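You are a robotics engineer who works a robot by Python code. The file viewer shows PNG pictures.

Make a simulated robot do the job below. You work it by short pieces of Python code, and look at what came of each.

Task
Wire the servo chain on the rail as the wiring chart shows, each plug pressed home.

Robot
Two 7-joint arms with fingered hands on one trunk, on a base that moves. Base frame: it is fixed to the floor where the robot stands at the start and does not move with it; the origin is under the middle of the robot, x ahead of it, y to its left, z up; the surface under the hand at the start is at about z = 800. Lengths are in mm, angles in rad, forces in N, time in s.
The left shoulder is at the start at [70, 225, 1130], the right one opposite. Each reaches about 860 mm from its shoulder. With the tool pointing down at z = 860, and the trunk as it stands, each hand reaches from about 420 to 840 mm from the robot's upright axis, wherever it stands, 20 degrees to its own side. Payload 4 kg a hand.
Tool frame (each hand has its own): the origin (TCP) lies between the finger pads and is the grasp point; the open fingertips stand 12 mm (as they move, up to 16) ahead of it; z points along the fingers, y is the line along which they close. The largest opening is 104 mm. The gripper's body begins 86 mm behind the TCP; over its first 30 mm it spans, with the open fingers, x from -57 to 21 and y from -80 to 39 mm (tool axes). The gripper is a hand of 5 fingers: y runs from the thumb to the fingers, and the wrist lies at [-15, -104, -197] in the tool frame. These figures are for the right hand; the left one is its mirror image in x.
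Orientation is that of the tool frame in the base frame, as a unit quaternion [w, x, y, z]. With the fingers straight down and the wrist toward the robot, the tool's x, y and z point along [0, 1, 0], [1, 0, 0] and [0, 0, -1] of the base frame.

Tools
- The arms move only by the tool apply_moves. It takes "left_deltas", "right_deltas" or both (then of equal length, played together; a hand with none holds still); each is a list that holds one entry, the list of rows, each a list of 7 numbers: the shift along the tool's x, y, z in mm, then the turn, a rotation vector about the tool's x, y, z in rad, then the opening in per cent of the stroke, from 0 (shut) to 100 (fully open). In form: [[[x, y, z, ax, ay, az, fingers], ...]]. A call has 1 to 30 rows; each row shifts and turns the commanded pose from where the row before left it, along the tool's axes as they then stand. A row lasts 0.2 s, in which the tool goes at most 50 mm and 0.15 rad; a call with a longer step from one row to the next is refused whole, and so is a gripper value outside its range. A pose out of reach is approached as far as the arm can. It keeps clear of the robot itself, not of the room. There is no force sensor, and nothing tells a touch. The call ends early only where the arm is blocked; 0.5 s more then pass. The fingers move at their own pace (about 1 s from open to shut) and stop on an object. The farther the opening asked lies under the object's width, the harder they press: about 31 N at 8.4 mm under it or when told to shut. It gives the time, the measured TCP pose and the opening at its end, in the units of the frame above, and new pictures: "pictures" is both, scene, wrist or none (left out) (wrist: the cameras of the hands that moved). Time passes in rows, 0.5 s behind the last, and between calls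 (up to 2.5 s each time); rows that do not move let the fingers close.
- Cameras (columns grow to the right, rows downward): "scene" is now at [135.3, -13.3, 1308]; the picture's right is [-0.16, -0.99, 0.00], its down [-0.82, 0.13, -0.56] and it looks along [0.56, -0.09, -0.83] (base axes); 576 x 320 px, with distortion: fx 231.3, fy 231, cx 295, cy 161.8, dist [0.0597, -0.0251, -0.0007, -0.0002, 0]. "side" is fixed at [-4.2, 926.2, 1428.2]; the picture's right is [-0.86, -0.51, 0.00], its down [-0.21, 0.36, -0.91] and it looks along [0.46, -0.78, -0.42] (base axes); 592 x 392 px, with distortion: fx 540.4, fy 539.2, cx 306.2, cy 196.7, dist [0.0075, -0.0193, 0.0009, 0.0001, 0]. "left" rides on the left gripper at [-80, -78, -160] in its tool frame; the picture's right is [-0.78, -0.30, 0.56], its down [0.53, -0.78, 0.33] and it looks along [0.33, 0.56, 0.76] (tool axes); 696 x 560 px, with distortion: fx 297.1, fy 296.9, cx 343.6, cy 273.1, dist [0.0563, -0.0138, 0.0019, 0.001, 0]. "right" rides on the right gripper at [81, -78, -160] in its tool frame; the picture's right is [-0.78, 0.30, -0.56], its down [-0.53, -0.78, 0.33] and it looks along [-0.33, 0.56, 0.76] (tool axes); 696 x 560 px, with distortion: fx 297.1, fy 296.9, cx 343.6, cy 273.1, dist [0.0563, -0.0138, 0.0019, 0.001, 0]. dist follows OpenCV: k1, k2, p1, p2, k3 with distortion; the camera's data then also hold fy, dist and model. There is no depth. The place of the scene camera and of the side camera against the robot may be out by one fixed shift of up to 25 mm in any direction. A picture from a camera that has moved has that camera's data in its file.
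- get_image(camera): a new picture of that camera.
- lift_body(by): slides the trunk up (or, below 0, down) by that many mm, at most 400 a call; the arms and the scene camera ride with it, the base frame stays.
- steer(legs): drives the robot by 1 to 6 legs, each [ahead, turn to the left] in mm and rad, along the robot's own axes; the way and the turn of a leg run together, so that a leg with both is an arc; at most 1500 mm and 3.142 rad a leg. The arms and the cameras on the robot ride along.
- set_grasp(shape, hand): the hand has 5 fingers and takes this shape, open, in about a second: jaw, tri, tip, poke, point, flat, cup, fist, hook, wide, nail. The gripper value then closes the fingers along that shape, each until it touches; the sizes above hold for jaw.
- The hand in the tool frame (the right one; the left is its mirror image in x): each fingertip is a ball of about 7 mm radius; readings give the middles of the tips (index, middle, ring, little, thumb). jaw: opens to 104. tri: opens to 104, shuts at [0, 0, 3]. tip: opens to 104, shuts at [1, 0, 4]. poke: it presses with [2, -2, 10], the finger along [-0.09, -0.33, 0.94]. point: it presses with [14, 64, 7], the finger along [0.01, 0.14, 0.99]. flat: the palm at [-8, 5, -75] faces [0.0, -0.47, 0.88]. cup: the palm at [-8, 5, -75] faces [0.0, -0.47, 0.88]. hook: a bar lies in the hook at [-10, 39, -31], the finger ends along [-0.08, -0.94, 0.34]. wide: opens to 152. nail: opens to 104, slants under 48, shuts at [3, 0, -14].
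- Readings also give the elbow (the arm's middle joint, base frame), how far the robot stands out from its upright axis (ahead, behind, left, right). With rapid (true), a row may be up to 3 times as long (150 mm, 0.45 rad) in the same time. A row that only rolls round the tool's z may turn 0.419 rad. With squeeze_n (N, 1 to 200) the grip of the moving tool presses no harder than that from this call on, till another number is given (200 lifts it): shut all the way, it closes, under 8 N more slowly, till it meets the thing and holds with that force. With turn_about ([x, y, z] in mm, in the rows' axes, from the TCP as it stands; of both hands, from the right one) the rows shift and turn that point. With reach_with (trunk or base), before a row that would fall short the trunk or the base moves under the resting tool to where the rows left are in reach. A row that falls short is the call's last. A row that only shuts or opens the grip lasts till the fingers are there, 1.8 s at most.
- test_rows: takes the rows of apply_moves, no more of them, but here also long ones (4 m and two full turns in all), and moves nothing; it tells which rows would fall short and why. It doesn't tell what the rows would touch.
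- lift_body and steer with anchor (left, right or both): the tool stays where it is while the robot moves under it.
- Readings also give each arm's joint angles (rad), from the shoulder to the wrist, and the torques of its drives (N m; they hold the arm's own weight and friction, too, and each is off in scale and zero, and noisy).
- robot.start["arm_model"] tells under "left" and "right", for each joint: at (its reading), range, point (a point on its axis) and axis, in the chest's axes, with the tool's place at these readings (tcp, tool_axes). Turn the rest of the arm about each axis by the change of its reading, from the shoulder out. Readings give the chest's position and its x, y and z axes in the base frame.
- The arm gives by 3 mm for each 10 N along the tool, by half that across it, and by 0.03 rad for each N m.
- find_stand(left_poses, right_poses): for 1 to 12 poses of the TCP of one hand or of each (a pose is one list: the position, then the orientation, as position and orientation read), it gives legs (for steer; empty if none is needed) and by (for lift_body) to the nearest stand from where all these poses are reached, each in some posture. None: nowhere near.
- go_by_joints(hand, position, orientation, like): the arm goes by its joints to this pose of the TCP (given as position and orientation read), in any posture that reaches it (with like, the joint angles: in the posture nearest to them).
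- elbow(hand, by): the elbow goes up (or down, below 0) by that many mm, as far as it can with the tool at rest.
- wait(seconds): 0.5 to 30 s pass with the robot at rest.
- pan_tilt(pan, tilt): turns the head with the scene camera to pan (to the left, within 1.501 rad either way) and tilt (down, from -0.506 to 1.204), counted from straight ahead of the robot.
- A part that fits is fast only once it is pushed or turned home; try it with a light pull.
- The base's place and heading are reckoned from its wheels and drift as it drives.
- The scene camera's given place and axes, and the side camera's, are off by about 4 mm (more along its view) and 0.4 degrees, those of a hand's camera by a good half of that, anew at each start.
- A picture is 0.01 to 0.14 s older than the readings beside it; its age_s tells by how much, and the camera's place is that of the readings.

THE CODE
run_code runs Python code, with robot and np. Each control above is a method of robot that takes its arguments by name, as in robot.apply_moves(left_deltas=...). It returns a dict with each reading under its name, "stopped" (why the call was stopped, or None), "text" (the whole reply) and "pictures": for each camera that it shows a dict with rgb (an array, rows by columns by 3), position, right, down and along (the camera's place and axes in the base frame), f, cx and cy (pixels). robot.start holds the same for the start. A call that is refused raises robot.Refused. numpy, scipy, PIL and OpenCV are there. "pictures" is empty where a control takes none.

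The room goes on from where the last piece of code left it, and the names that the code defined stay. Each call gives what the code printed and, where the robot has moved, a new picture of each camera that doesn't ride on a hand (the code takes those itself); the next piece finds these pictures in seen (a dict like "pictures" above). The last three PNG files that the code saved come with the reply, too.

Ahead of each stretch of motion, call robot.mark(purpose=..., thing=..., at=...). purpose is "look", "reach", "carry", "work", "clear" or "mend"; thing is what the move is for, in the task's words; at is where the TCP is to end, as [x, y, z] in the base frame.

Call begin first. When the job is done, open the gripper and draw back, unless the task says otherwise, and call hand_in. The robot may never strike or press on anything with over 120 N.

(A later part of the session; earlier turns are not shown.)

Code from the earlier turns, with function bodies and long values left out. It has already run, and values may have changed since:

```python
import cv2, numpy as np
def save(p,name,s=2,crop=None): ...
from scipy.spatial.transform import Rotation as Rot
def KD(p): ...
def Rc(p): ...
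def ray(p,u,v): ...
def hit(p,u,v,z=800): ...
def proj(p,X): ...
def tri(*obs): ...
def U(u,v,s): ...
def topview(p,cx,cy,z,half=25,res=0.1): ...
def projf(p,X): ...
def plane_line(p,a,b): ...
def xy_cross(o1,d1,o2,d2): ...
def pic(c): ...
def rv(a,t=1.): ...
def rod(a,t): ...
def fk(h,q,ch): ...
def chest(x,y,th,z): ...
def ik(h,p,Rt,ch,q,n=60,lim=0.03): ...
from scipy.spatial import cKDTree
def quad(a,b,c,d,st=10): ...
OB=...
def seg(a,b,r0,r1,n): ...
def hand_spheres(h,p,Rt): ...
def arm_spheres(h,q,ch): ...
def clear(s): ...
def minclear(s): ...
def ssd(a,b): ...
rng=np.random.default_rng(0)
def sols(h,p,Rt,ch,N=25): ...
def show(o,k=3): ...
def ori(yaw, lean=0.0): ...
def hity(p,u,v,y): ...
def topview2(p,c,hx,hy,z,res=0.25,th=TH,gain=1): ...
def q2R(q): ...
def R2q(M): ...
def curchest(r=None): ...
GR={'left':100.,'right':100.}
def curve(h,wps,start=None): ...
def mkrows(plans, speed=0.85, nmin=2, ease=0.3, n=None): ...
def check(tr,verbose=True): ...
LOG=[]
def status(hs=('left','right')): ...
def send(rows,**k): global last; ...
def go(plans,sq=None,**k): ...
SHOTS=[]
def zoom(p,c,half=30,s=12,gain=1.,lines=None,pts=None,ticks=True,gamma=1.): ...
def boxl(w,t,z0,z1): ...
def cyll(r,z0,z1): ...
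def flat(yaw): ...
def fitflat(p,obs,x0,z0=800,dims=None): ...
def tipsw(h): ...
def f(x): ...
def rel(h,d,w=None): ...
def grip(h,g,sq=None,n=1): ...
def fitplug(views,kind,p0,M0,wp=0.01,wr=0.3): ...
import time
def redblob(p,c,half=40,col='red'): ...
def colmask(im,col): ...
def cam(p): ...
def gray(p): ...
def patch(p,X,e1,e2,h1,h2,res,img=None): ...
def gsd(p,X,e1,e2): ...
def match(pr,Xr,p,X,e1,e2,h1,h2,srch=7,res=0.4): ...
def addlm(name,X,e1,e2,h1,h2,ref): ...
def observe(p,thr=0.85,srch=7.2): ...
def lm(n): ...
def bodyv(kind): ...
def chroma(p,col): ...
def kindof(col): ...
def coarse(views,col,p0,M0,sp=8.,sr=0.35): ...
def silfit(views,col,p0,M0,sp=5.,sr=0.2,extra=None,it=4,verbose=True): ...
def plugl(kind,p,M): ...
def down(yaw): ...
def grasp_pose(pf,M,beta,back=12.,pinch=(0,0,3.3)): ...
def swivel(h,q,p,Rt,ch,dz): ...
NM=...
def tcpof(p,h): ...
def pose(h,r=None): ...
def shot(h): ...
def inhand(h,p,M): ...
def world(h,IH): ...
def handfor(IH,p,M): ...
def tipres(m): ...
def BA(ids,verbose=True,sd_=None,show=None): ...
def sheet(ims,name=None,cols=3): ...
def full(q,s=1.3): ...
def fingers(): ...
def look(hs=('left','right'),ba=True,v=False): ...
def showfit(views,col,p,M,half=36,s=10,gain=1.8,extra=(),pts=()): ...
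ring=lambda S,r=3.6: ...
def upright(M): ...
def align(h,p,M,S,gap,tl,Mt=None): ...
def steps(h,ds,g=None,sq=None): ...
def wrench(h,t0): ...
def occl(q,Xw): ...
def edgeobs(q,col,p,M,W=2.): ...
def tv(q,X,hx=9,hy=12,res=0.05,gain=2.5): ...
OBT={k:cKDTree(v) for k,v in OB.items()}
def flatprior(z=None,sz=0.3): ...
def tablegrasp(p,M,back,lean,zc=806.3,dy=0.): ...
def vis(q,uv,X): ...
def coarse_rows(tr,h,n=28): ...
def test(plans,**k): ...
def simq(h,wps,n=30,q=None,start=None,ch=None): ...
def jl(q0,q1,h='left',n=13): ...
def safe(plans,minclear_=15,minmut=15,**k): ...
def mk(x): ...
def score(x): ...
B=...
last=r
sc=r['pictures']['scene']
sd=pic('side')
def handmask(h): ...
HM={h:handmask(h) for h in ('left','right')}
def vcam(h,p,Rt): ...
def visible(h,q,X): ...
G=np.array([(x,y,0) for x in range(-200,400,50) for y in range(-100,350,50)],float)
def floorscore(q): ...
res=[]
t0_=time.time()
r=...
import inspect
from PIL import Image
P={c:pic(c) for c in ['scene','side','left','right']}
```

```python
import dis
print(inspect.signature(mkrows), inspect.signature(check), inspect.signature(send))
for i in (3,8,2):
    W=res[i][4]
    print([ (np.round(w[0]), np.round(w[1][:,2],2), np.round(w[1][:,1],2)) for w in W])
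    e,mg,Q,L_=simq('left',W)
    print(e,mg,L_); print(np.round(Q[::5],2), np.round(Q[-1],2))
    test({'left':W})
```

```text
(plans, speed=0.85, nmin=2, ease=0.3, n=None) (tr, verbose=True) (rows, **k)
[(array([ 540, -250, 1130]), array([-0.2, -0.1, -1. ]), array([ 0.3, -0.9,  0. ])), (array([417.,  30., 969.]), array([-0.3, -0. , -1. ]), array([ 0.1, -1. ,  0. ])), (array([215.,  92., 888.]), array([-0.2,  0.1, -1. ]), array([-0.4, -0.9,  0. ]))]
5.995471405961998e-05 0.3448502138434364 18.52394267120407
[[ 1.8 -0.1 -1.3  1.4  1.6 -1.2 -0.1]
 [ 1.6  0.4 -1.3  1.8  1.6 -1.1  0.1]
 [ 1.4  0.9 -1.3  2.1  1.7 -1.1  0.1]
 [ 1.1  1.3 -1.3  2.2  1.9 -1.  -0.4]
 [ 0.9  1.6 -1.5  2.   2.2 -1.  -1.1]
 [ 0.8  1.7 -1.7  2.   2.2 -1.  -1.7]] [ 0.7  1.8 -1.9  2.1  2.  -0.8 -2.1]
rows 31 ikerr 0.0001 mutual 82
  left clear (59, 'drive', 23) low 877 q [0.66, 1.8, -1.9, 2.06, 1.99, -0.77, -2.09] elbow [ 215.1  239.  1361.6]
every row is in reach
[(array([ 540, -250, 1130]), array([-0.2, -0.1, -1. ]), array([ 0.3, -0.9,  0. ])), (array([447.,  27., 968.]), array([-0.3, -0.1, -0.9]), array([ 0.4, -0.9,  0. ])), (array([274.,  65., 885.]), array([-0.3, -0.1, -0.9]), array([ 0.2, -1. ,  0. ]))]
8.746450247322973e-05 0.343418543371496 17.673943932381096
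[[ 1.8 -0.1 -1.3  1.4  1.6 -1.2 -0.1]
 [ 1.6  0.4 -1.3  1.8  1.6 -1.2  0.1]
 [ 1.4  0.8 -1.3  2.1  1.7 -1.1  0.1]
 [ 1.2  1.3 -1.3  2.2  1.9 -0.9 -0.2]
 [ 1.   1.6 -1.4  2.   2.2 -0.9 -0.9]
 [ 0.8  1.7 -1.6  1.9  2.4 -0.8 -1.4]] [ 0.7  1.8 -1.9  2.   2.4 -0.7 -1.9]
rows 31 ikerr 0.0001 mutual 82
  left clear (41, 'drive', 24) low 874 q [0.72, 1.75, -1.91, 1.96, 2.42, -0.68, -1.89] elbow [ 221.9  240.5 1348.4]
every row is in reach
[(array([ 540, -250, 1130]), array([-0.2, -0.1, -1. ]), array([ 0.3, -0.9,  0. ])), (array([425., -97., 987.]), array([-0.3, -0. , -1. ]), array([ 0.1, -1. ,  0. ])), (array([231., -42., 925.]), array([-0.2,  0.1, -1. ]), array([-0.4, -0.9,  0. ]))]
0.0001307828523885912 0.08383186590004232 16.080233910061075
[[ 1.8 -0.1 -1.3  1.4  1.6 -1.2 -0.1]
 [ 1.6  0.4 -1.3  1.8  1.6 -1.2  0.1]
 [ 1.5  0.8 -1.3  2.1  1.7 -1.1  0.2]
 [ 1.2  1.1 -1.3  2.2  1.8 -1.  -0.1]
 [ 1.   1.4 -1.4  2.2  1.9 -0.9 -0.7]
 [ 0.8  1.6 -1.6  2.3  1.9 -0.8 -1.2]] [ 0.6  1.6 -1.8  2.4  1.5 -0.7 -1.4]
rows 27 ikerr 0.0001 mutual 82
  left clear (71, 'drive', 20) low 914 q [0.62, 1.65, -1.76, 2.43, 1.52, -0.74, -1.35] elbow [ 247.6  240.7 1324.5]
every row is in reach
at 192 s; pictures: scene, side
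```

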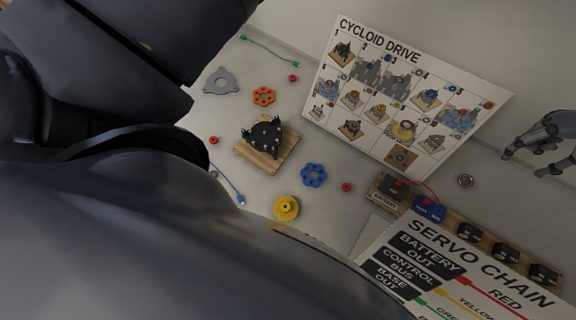

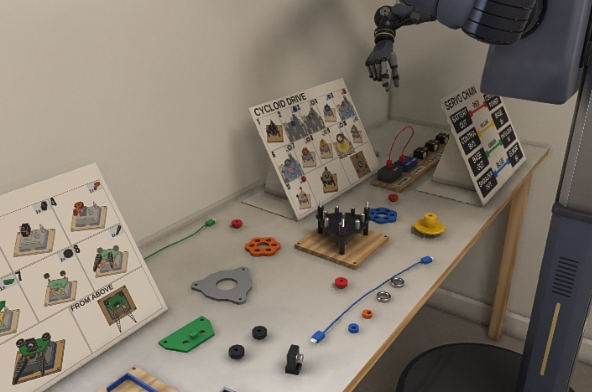

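```python
W=[(w[0],w[1]) for w in res[3][4]]
W=[W[0]+(20,),W[1]+(35,),W[2]+(40,)]
robot.mark(purpose='mend',thing='yellow cable (look for it on the floor)',at=[215,92,888])
safe({'left':W},n=30)
pl=pic('left')
full(pl,2.0).save('l.png') if hasattr(full(pl,2.0),'save') else Image.fromarray(full(pl,2.0)).save('l.png')
print(pl['position'],pl['along'])
```

```text
rows 31 ikerr 0.0001 mutual 82
  left clear (59, 'drive', 23) low 877 q [0.66, 1.8, -1.9, 2.06, 1.99, -0.77, -2.09] elbow [ 215.1  239.  1361.6]
NOT MOVED every row is in reach
[ 472.9 -472.  1450. ] [ 0.4 -0.6 -0.7]
at 192 s; pictures: scene, side, l.png
```

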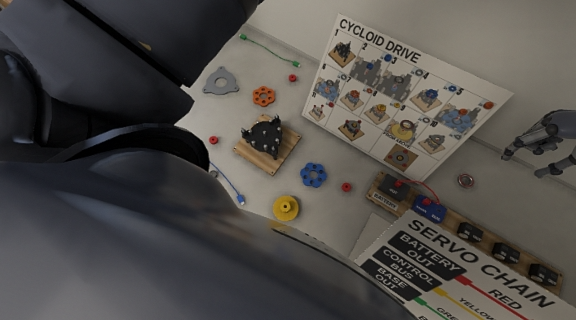

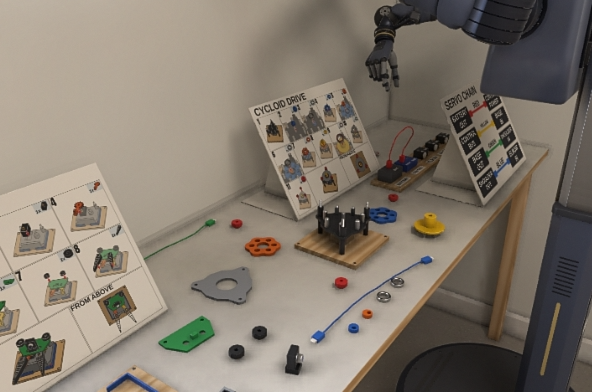

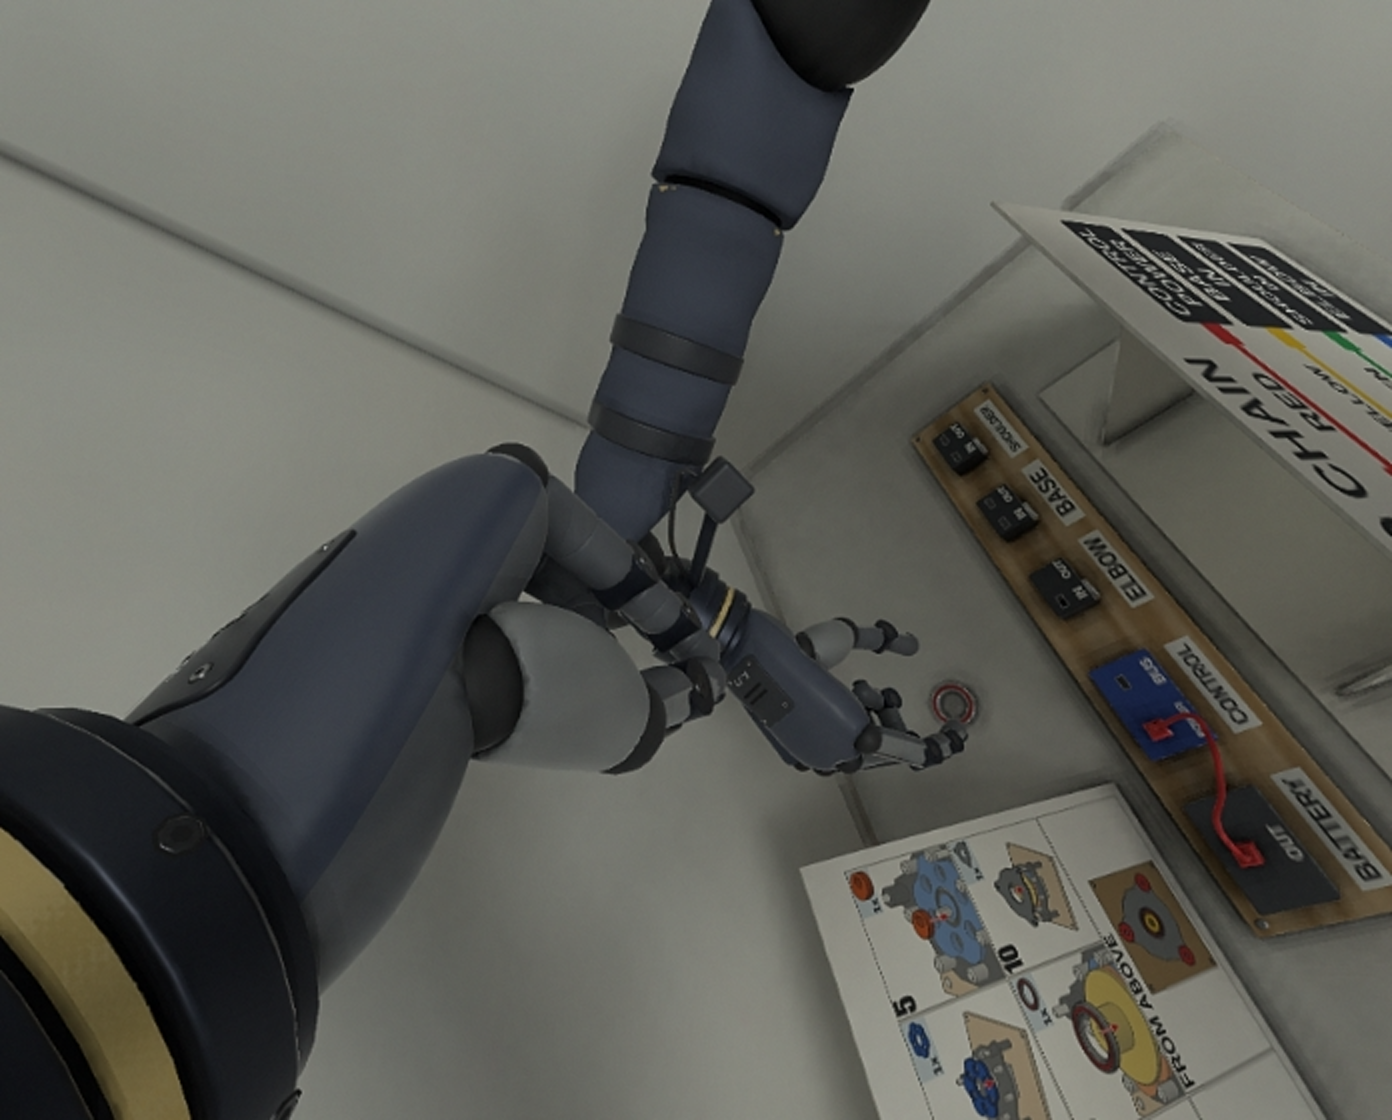

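```python
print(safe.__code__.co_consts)
go({'left':W})
pl=pic('left')
im=full(pl,2.0); (im if hasattr(im,'save') else Image.fromarray(im)).save('l.png')
print(pl['position'],pl['along'])
```

```text
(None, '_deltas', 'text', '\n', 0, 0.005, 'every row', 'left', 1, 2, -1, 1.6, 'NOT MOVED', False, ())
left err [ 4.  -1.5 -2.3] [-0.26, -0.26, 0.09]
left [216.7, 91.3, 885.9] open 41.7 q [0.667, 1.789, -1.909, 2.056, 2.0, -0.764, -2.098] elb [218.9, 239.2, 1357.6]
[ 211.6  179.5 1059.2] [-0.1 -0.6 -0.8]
at 199 s; pictures: scene, side, l.png
```

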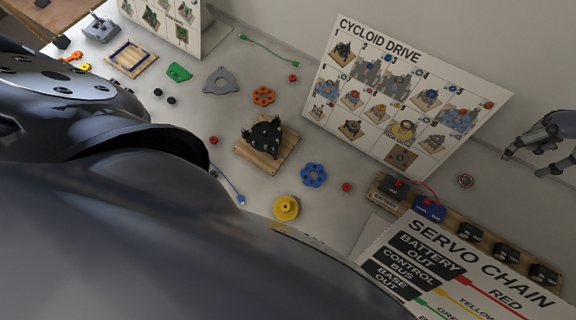

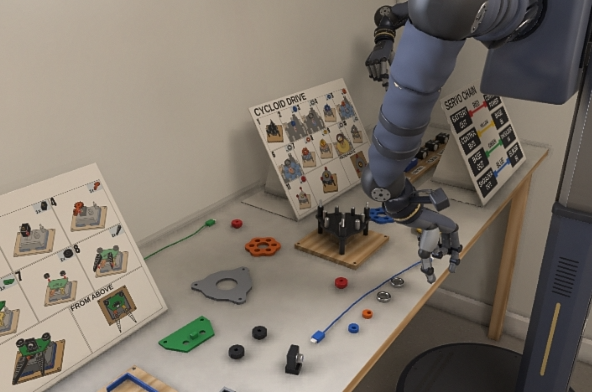

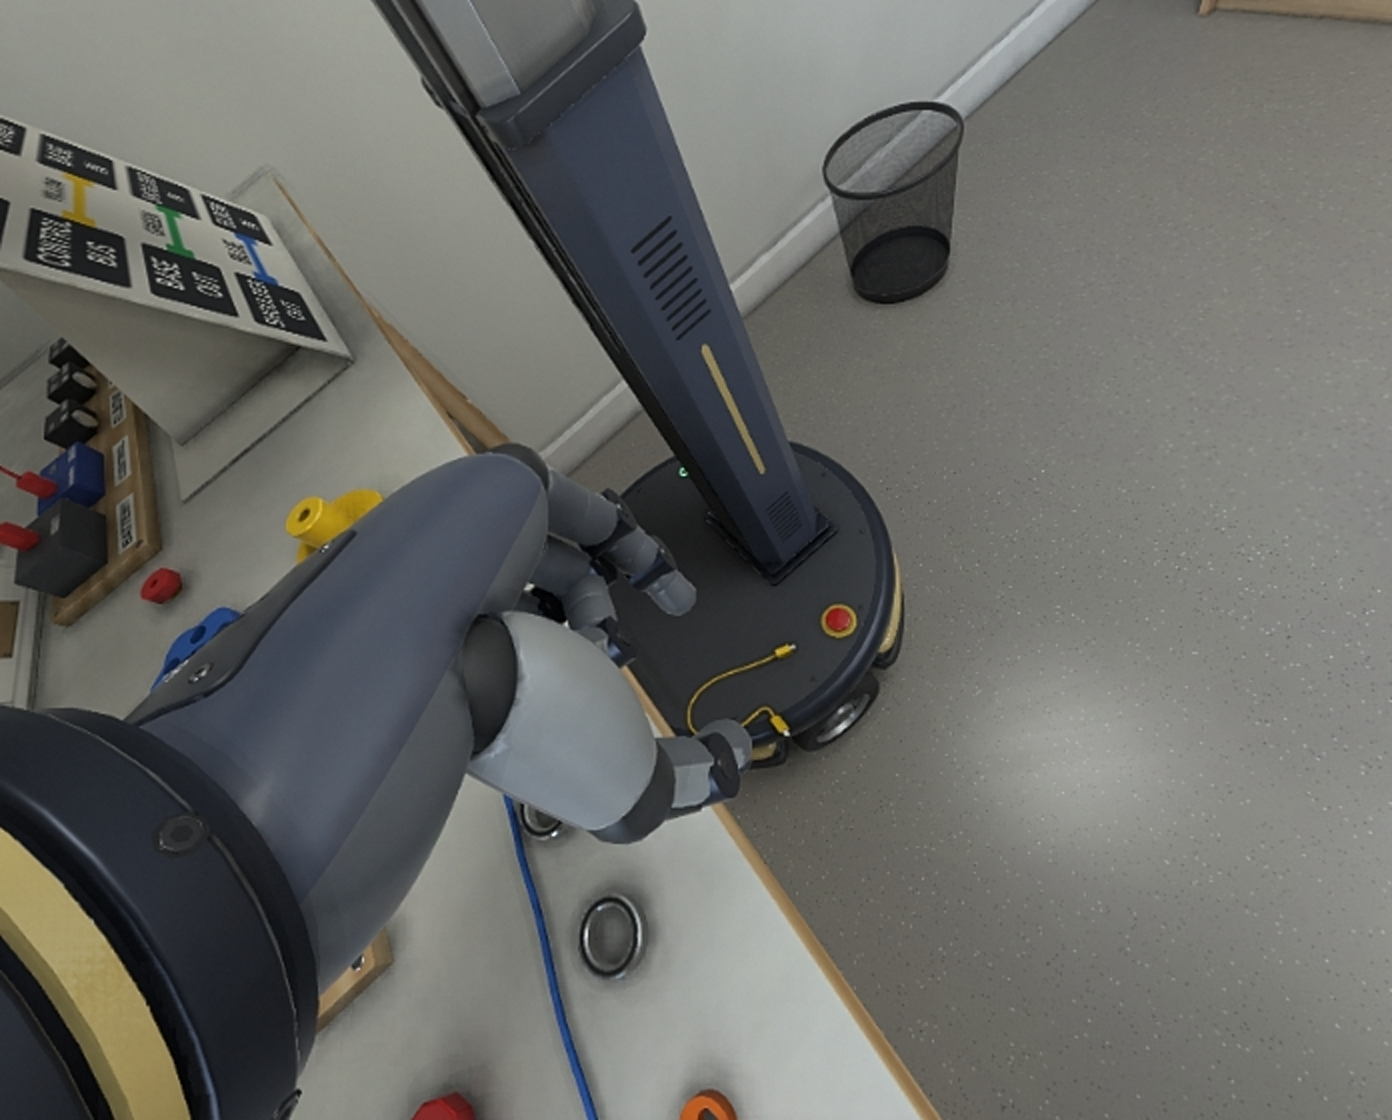

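```python
def toim(x): return x if hasattr(x,'save') else Image.fromarray(x)
pls=[pic('left') for i in range(4)]
pl=dict(pls[0]); pl['rgb']=np.mean([p['rgb'] for p in pls],0).astype(np.uint8)
a=pl['rgb'][200:400,290:470]
toim(cv2.resize(a,None,fx=7,fy=7,interpolation=cv2.INTER_CUBIC)).save('l.png')
for z in (150,180,200,220,250):
    print(z,[np.round(hit(pl,u/2,v/2,z)-np.array([131.3,-307.1,0])) for u,v in [(785,651),(780,724),(838,620),(888,560),(860,660),(800,710),(790,443),(660,468)]])
```

```text
150 [array([ 14., 128., 150.]), array([102., 201., 150.]), array([-78., 157., 150.]), array([-205.,  149.,  150.]), array([-52., 223., 150.]), array([ 65., 208., 150.]), array([-287., -148.,  150.]), array([ -94., -338.,  150.])]
180 [array([ 17., 140., 180.]), array([101., 210., 180.]), array([-73., 167., 180.]), array([-196.,  160.,  180.]), array([-47., 232., 180.]), array([ 66., 218., 180.]), array([-275., -127.,  180.]), array([ -88., -311.,  180.])]
200 [array([ 18., 148., 200.]), array([100., 216., 200.]), array([-70., 175., 200.]), array([-189.,  167.,  200.]), array([-44., 238., 200.]), array([ 66., 224., 200.]), array([-267., -113.,  200.]), array([ -85., -293.,  200.])]
220 [array([ 19., 156., 220.]), array([100., 223., 220.]), array([-66., 182., 220.]), array([-183.,  175.,  220.]), array([-41., 243., 220.]), array([ 67., 230., 220.]), array([-259.,  -99.,  220.]), array([ -81., -275.,  220.])]
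250 [array([ 22., 168., 250.]), array([ 99., 232., 250.]), array([-61., 193., 250.]), array([-174.,  186.,  250.]), array([-37., 252., 250.]), array([ 67., 239., 250.]), array([-247.,  -78.,  250.]), array([ -75., -247.,  250.])]
at 199 s; pictures: l.png
```

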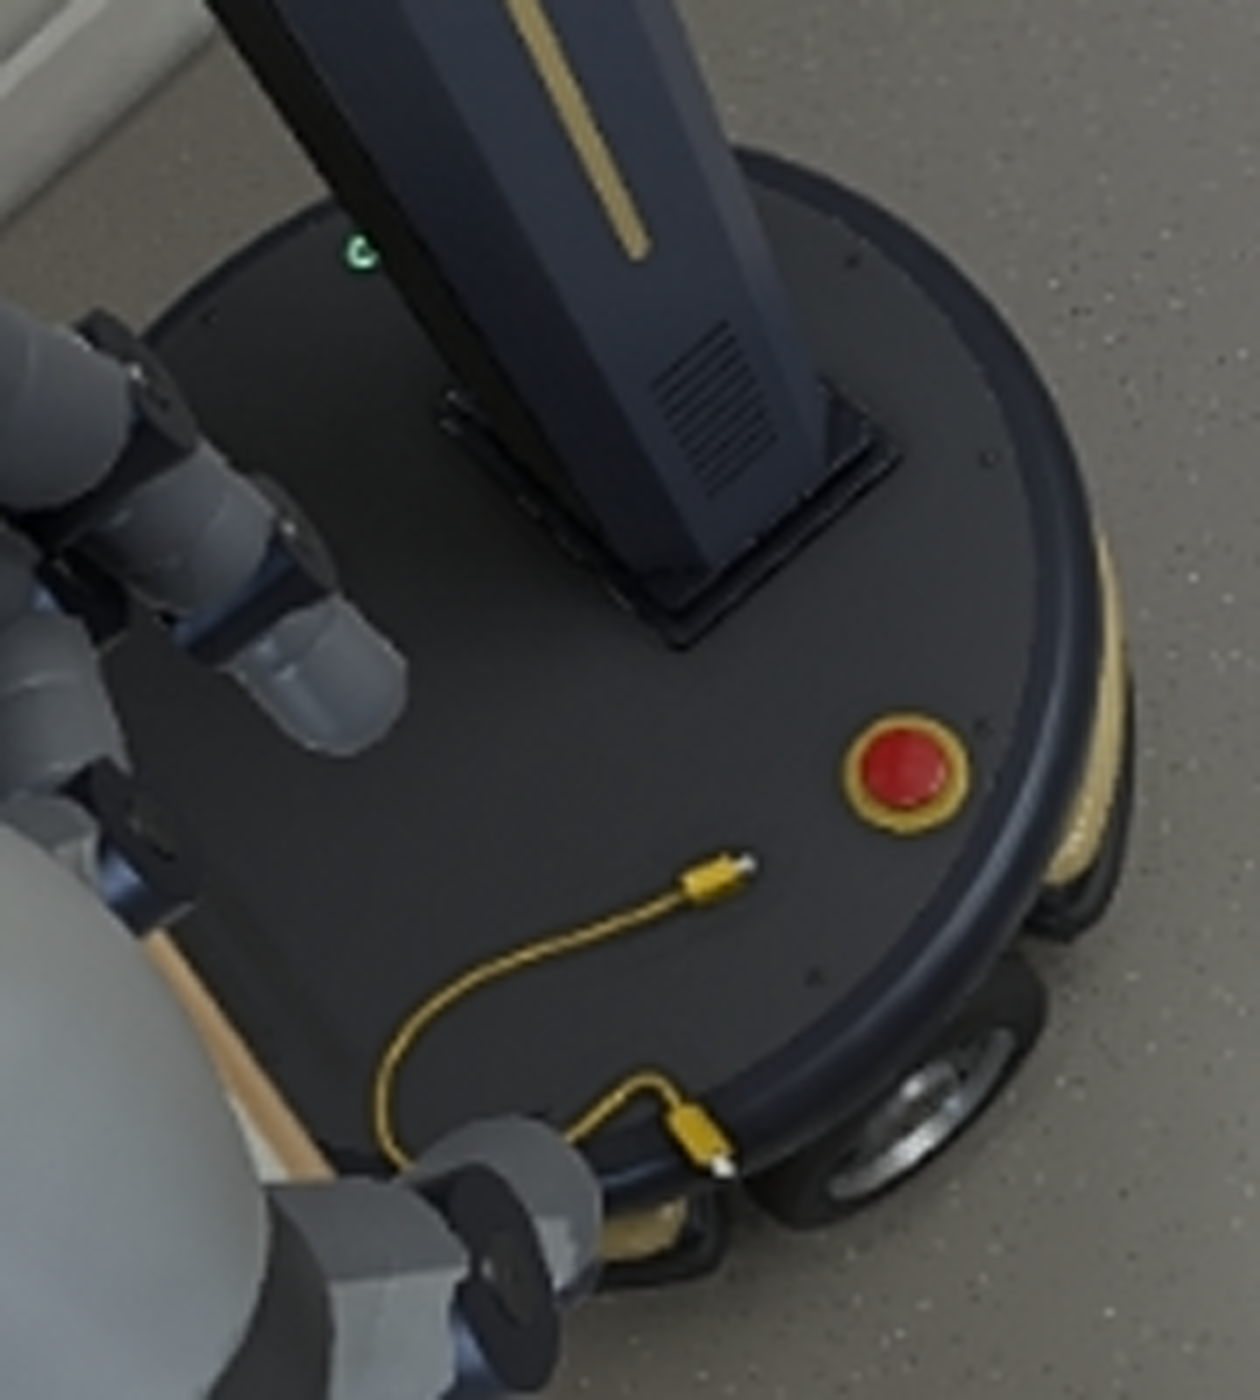

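```python
Z=lambda u,v:(290+(u+0.5)/7-0.5,200+(v+0.5)/7-0.5)
scr=[Z(*x) for x in [(851,261),(989,457),(983,725),(814,974),(540,1115),(207,317)]]
C0=np.array([131.3,-307.1,0])
for z in (240,260,270,280,290,300,320):
    X=np.array([hit(pl,u,v,z)-C0 for u,v in scr])
    print(z,np.round(np.linalg.norm(X[:,:2],axis=1)),np.round(np.degrees(np.arctan2(X[:,1],X[:,0])+0.095)))
    print('     ',[np.round(hit(pl,*Z(u,v),z)-C0) for u,v in [(712,877),(745,864),(700,1135),(722,1166),(905,768),(382,1100),(650,1078)]])
print(robot.start['text'][:200]); print(list(robot.start.keys()))
```

```text
240 [235. 227. 221. 219. 224. 257.] [185. 153. 122.  89.  57. -89.]
      [array([ 22., 160., 240.]), array([  9., 166., 240.]), array([100., 228., 240.]), array([102., 242., 240.]), array([-64., 187., 240.]), array([183., 121., 240.]), array([ 98., 198., 240.])]
260 [228. 227. 226. 225. 229. 239.] [182. 151. 120.  89.  58. -89.]
      [array([ 23., 168., 260.]), array([ 11., 174., 260.]), array([ 99., 234., 260.]), array([101., 248., 260.]), array([-60., 195., 260.]), array([180., 130., 260.]), array([ 97., 205., 260.])]
270 [224. 227. 228. 229. 232. 230.] [180. 149. 119.  89.  59. -89.]
      [array([ 24., 172., 270.]), array([ 11., 178., 270.]), array([ 99., 237., 270.]), array([101., 251., 270.]), array([-59., 198., 270.]), array([179., 135., 270.]), array([ 97., 208., 270.])]
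280 [221. 227. 231. 232. 234. 221.] [179. 148. 118.  89.  60. -88.]
      [array([ 25., 176., 280.]), array([ 12., 182., 280.]), array([ 99., 240., 280.]), array([101., 254., 280.]), array([-57., 202., 280.]), array([178., 139., 280.]), array([ 97., 212., 280.])]
290 [218. 227. 233. 235. 237. 212.] [177. 146. 117.  89.  60. -88.]
      [array([ 25., 180., 290.]), array([ 13., 186., 290.]), array([ 99., 243., 290.]), array([101., 257., 290.]), array([-55., 206., 290.]), array([177., 144., 290.]), array([ 97., 216., 290.])]
300 [215. 227. 236. 239. 240. 202.] [175. 145. 117.  89.  61. -88.]
      [array([ 26., 184., 300.]), array([ 14., 190., 300.]), array([ 98., 247., 300.]), array([100., 260., 300.]), array([-53., 209., 300.]), array([175., 148., 300.]), array([ 97., 219., 300.])]
320 [210. 228. 241. 246. 245. 184.] [172. 142. 115.  89.  62. -88.]
      [array([ 28., 192., 320.]), array([ 16., 197., 320.]), array([ 98., 253., 320.]), array([100., 266., 320.]), array([-50., 217., 320.]), array([173., 157., 320.]), array([ 96., 226., 320.])]
clock: 0.0
left_position: [462.4, 116.2, 1051.3]
left_orientation: [0.0, 0.707, 0.707, 0.0]
left_opening: 103.8
left_shape: jaw
left_fingertips: [[-6.0, 58.4, 2.4], [10.6, 58.8, 3.8], [27.6, 60.6, 1.0
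['stopped', 'text', 'clock', 'left_position', 'left_orientation', 'left_opening', 'left_shape', 'left_fingertips', 'left_joint angles', 'left_joint torques', 'left_elbow', 'right_position', 'right_orientation', 'right_opening', 'right_shape', 'right_fingertips', 'right_joint angles', 'right_joint torques', 'right_elbow', 'trunk travel left (down, up)', 'robot x, y, heading', 'stands out', 'chest position', 'chest axes', 'head pan, tilt', 'pictures', 'arm_model']
at 199 s; pictures: none, as the robot has not moved
```

```python
def longrows(h,wps,g=40):
    p,R=pose(h); rows=[]
    for w in wps:
        d=R.T@(np.array(w[0],float)-p); a=Rot.from_matrix(R.T@w[1]).as_rotvec()
        rows.append([*map(float,d),*map(float,a),float(g)]); p=np.array(w[0],float); R=w[1]
    return [rows]
print(np.round(pose('left')[1],2), np.round(ori(-109,14),2), np.round(ori(-110,0),2))
pAw=C0+np.array([23.5,171,0])
for z in (500,400,330,300,285,278):
    t=robot.test_rows(left_deltas=longrows('left',[(np.array([150,0,700.]),ori(-110,0)),(pAw+[0,0,z],ori(-110,0))]))
    print(z,t['text'])
    try:
        f=robot.find_stand(left_poses=[[*map(float,pAw+[0,0,z]),*map(float,R2q(ori(-110,0)))]])
        print('   ',f['text'])
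    except Exception as e: print(e)
```

```text
[[ 0.9 -0.4 -0.2]
 [-0.4 -0.9  0.1]
 [-0.2  0.  -1. ]] [[ 0.9 -0.4 -0.2]
 [-0.4 -0.9  0.1]
 [-0.2  0.  -1. ]] [[ 0.9 -0.4  0. ]
 [-0.4 -0.9  0. ]
 [ 0.   0.  -1. ]]
500 every row is in reach
left fingertips at the last pose, as now bent (base frame): [[142.0, -159.0, 496.0], [163.0, -135.0, 548.0], [179.0, -139.0, 555.0], [189.0, -142.0, 562.0], [165.0, -109.0, 498.0]]
    legs: []
by: -200.0
400 left hand would fall short: row 2 (row 2: joint 7 at its end (1 is at the shoulder); short by 102.0 mm and 0.0 rad; the last pose is in reach with the trunk moved by -150.0 mm; with reach_with the robot looks for a place from which the rows are in reach)
left fingertips at the last pose, as now bent (base frame): [[142.0, -159.0, 396.0], [163.0, -135.0, 448.0], [179.0, -138.0, 455.0], [189.0, -142.0, 462.0], [165.0, -109.0, 398.0]]
    legs: []
by: -300.0
330 left hand would fall short: row 2 (row 2: joint 7 at its end (1 is at the shoulder); short by 179.0 mm and 0.0 rad; the last pose is in reach with the trunk moved by -200.0 mm; with reach_with the robot looks for a place from which the rows are in reach)
left fingertips at the last pose, as now bent (base frame): [[142.0, -159.0, 326.0], [163.0, -134.0, 378.0], [179.0, -138.0, 385.0], [189.0, -142.0, 392.0], [165.0, -109.0, 328.0]]
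    legs: []
by: -300.0
300 left hand would fall short: row 2 (row 2: joint 7 at its end (1 is at the shoulder); short by 208.0 mm and 0.0 rad; the last pose is in reach with the trunk moved by -250.0 mm; with reach_with the robot looks for a place from which the rows are in reach)
left fingertips at the last pose, as now bent (base frame): [[142.0, -159.0, 296.0], [163.0, -134.0, 348.0], [179.0, -138.0, 355.0], [189.0, -142.0, 362.0], [165.0, -109.0, 298.0]]
    legs: []
by: -400.0
285 left hand would fall short: row 2 (row 2: joint 7 at its end (1 is at the shoulder); short by 226.0 mm and 0.0 rad; the last pose is in reach with the trunk moved by -250.0 mm; with reach_with the robot looks for a place from which the rows are in reach)
left fingertips at the last pose, as now bent (base frame): [[142.0, -159.0, 281.0], [163.0, -134.0, 333.0], [179.0, -138.0, 340.0], [189.0, -142.0, 347.0], [165.0, -109.0, 283.0]]
    legs: []
by: -400.0
278 left hand would fall short: row 2 (row 2: joint 7 at its end (1 is at the shoulder); short by 233.0 mm and 0.0 rad; the last pose is in reach with the trunk moved by -300.0 mm; with reach_with the robot looks for a place from which the rows are in reach)
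left fingertips at the last pose, as now bent (base frame): [[142.0, -159.0, 274.0], [163.0, -134.0, 326.0], [179.0, -138.0, 333.0], [189.0, -142.0, 340.0], [165.0, -109.0, 276.0]]
    legs: []
by: -400.0
at 199 s; pictures: scene, side
```

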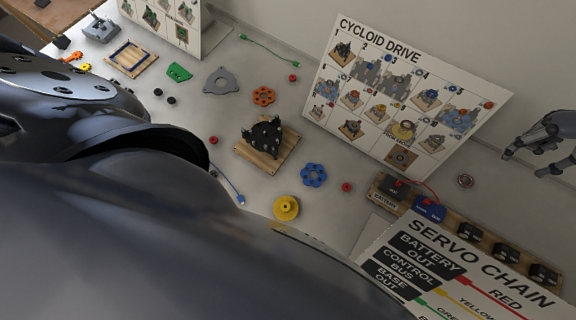

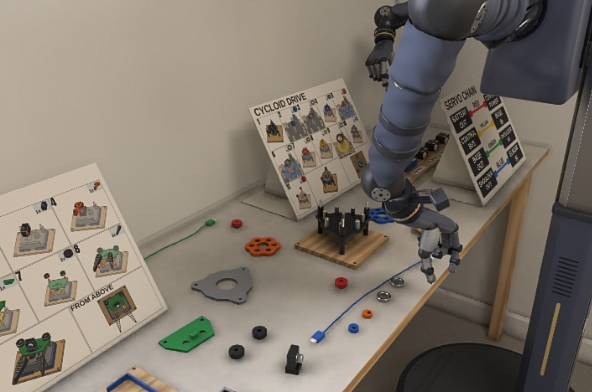

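```python
for z in (274,270,260,240,200):
    t=robot.test_rows(left_deltas=longrows('left',[(np.array([150,0,700.]),ori(-110,0)),(pAw+[0,0,z],ori(-110,0))]))
    print(z,t['text'].split('\n')[0])
for j,m in enumerate(robot.start['arm_model']['left']['joints'] if 'joints' in robot.start['arm_model']['left'] else []): print(j,m)
print(robot.start['arm_model']['left'] if 'joints' not in robot.start['arm_model']['left'] else '')
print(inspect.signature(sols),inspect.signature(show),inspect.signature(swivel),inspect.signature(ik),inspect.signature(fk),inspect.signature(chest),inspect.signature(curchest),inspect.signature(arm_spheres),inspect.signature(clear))
print(curchest())
print(OB.keys())
```

```text
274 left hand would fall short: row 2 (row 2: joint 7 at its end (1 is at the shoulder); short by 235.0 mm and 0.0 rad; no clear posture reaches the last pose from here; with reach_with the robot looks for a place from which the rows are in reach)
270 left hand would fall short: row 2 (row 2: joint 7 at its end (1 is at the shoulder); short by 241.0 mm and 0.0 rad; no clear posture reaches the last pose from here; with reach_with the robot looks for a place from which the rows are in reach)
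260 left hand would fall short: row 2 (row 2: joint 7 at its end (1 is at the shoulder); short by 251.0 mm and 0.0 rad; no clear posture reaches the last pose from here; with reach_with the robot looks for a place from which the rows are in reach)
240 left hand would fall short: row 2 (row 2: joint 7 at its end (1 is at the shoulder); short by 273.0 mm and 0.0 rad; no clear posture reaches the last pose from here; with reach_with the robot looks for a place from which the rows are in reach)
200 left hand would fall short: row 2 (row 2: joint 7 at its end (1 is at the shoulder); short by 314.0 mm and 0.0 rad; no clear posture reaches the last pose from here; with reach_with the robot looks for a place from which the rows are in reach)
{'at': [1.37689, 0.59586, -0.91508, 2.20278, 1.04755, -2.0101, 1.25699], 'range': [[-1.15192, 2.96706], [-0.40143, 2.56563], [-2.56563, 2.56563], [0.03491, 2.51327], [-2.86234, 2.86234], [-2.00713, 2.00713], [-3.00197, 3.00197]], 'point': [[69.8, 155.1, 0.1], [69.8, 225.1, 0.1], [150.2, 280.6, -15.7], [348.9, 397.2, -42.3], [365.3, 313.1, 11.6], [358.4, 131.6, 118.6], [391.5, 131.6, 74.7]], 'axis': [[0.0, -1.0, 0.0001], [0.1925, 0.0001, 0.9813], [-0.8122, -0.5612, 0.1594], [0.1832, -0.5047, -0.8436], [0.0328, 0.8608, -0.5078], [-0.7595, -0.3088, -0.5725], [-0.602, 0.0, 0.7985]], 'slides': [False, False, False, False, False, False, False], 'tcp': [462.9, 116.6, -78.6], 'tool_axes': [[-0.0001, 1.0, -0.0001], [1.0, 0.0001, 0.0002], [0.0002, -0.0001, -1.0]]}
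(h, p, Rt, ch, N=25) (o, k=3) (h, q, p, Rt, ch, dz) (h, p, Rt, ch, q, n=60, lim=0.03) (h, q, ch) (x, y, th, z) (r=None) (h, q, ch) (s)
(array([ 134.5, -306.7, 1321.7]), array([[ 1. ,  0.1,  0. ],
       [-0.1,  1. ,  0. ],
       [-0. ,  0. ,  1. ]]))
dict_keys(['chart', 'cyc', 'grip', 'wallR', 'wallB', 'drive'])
at 199 s; pictures: scene, side
```

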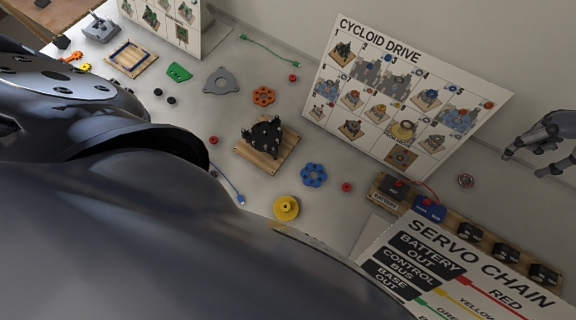

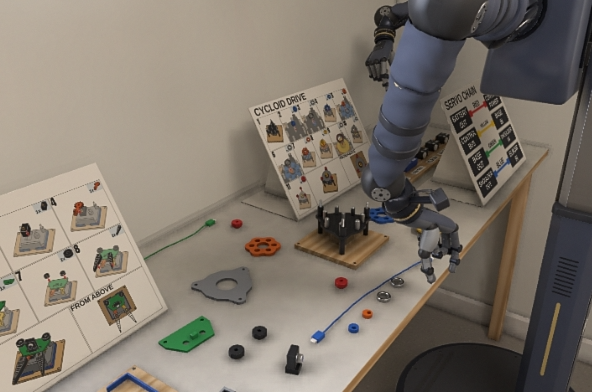

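```python
bx0,by0,th0=last['robot x, y, heading']; print(bx0,by0,th0)
print(type(OB['chart']), OB['chart'].shape if hasattr(OB['chart'],'shape') else None, type(OBT))
s=arm_spheres('right',np.array(last['right_joint angles']),curchest()); print(type(s), np.array(s).shape if not isinstance(s,tuple) else [np.array(x).shape for x in s])
print(clear(s))
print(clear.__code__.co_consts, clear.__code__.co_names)
print(chest(131,-307,-0.095,1320))
o=sols('left',pAw+[0,0,276],ori(-112,0),chest(134,-307,-0.095,990))
show(o,6)
```

```text
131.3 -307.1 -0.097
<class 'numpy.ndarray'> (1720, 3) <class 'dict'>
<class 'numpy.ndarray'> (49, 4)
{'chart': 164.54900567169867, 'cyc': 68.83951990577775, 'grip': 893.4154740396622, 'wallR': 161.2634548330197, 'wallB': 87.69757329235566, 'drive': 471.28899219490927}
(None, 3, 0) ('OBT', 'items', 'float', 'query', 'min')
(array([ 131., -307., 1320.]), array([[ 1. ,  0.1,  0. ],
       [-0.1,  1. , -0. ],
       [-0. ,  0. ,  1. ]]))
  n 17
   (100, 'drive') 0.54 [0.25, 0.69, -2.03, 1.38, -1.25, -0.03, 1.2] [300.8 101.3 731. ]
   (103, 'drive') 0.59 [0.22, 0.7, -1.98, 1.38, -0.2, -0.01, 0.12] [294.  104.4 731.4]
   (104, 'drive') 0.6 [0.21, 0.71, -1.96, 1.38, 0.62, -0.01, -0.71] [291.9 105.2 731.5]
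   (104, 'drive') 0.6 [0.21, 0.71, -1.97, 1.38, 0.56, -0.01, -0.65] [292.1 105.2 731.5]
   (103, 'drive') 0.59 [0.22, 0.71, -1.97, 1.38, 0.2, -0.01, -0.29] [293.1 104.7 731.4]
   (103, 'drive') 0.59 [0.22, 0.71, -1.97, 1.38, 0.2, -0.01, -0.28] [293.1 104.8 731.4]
at 199 s; pictures: none, as the robot has not moved
```

```python
# table as an obstacle
g=np.array([[243+0.08*y+dx,y,z] for y in np.arange(-990,900,12) for dx,z in [(0,803),(0,790),(0,775),(12,803),(24,803),(40,803),(60,803),(80,803)]])
TBL=cKDTree(g)
def tblclear(s): 
    d,_=TBL.query(s[:,:3]); return float((d-s[:,3]).min())
pr,Rr=pose('right')
tg=pr+np.array([-40,0,105])
e,mg,Q,L_=simq('right',[(tg,Rr)]); print(e,mg,np.round(Q[-1],2))
hd=np.array([np.cos(th0),np.sin(th0),0])
for back,zc in [(0,1320),(100,1320),(200,1320),(300,1320),(420,1320),(420,1150),(420,1050),(420,980)]:
    c=np.array([134,-307,0])-hd*back
    s=arm_spheres('right',Q[-1],chest(c[0],c[1],th0,zc)); print(back,zc,{k:round(v) for k,v in clear(s).items()},round(tblclear(s)))
print('basket',hit(pl,450,135,0),hit(pl,450,150,0))
```

```text
7.435415266759444e-05 0.524959855734439 [ 1.6  1.  -1.6  1.6  2.3 -1.5 -0.9]
0 1320 {'chart': 176, 'cyc': 151, 'grip': 913, 'wallR': 129, 'wallB': 130, 'drive': 516} 433
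100 1320 {'chart': 91, 'cyc': 230, 'grip': 931, 'wallR': 130, 'wallB': 230, 'drive': 501} 378
200 1320 {'chart': 67, 'cyc': 316, 'grip': 955, 'wallR': 131, 'wallB': 330, 'drive': 494} 342
300 1320 {'chart': 109, 'cyc': 402, 'grip': 987, 'wallR': 131, 'wallB': 430, 'drive': 501} 333
420 1320 {'chart': 203, 'cyc': 506, 'grip': 1034, 'wallR': 133, 'wallB': 550, 'drive': 526} 339
420 1150 {'chart': 125, 'cyc': 425, 'grip': 999, 'wallR': 133, 'wallB': 550, 'drive': 459} 174
420 1050 {'chart': 79, 'cyc': 386, 'grip': 983, 'wallR': 133, 'wallB': 550, 'drive': 443} 86
420 980 {'chart': 47, 'cyc': 370, 'grip': 977, 'wallR': 133, 'wallB': 550, 'drive': 442} 19
basket [-723.2 -683.7    0. ] [-647.9 -621.1    0. ]
at 199 s; pictures: none, as the robot has not moved
```

```python
tg=pr+np.array([-60,0,130])
e,mg,Q,L_=simq('right',[(tg,Rr)]); print(e,mg,np.round(Q[-1],2))
c=np.array([134,-307,0])-hd*440
s=arm_spheres('right',Q[-1],chest(c[0],c[1],th0,980)); print({k:round(v) for k,v in clear(s).items()},round(tblclear(s)))
robot.mark(purpose='mend',thing='yellow cable (back away from the table to reach it on the base)',at=[float(x) for x in tg-hd*440])
if safe({'right':[(tg,Rr)]}) is not False:
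    last=robot.steer(legs=[[-440,0]])
    print(last['stopped'],last['robot x, y, heading']); status()
pl=pic('left'); toim(full(pl,2.0)).save('l.png')
```

```text
0.00012847679625880052 0.5051334780156835 [ 1.7  1.1 -1.6  1.7  2.3 -1.5 -0.8]
{'chart': 94, 'cyc': 413, 'grip': 996, 'wallR': 123, 'wallB': 590, 'drive': 459} 58
rows 5 ikerr 0.0001 mutual 314
  right clear (69, 'cyc', 0) low 1033 q [1.66, 1.05, -1.59, 1.67, 2.34, -1.5, -0.85] elbow [ 337.8 -829.  1336.9]
right err [-0.3 -1.2  0.8] [0.12, 0.19, 0.03]
right [537.8, -581.3, 1174.8] open 46.2 q [1.653, 1.051, -1.576, 1.663, 2.34, -1.515, -0.843] elb [336.6, -829.8, 1332.8]
None [-303.9, -262.8, -0.091]
left [-218.7, 134.9, 885.3] open 41.7 q [0.667, 1.796, -1.906, 2.061, 1.998, -0.77, -2.096] elb [-218.8, 284.2, 1358.7]
right [98.4, -539.5, 1175.2] open 46.2 q [1.653, 1.049, -1.578, 1.662, 2.34, -1.513, -0.845] elb [-103.7, -787.2, 1336.3]
at 203 s; pictures: scene, side, l.png
```

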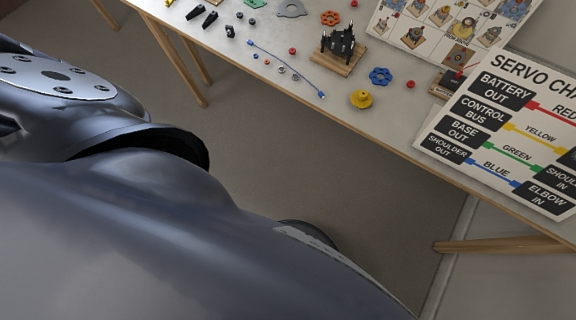

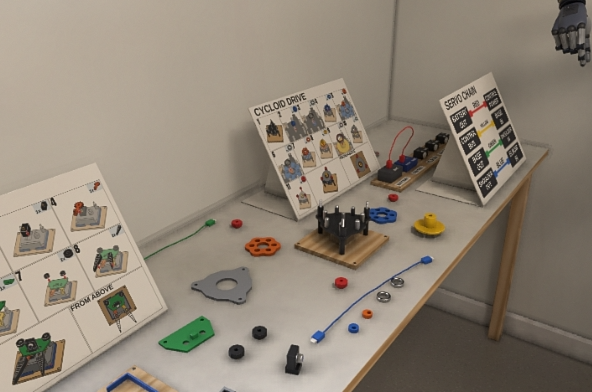

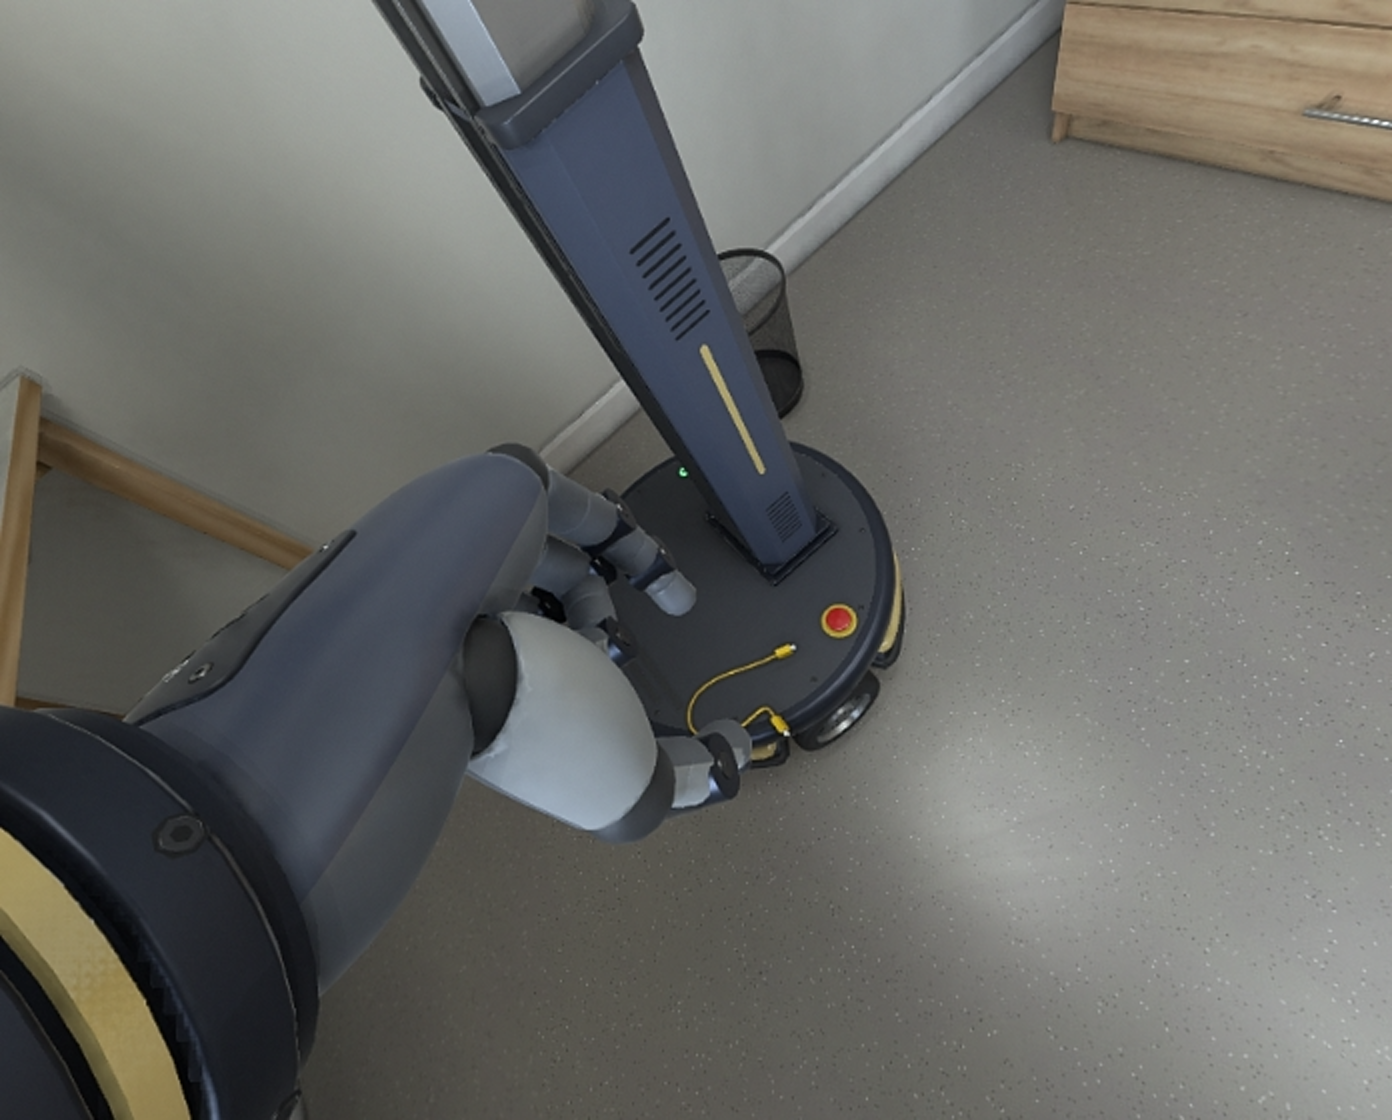

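```python
C1=np.array([-303.9,-262.8,0]); 
a_=hit(pl,*Z(712,877),272); t_=hit(pl,*Z(745,864),272); print(a_,t_,a_-C1)
robot.mark(purpose='mend',thing='yellow cable (pick it up from the base top)',at=[float(a_[0]),float(a_[1]),276.])
last=robot.set_grasp(shape='nail',hand='left'); GR['left']=100
print(last['left_opening'],last['left_fingertips'])
last=robot.lift_body(by=-330)
print(last['stopped'],last['chest position']); status()
pl1=pic('left'); toim(full(pl1,2.0)).save('l.png')
```

```text
[-279.5  -88.5  272. ] [-292.1  -82.2  272. ] [ 24.4 174.3 272. ]
95.2 [[-0.1, 54.6, 4.2], [8.9, -4.4, -48.6], [25.3, -6.9, -54.8], [35.9, -8.0, -62.5], [-0.3, -58.9, 1.6]]
None [-301.8, -264.4, 988.7]
left [-215.2, 133.9, 555.9] open 100.1 q [0.668, 1.799, -1.902, 2.063, 1.998, -0.773, -2.094] elb [-221.1, 282.6, 1026.0]
right [101.7, -539.5, 844.0] open 46.2 q [1.656, 1.049, -1.578, 1.66, 2.342, -1.517, -0.843] elb [-99.9, -788.4, 1004.0]
at 209 s; pictures: scene, side, l.png
```

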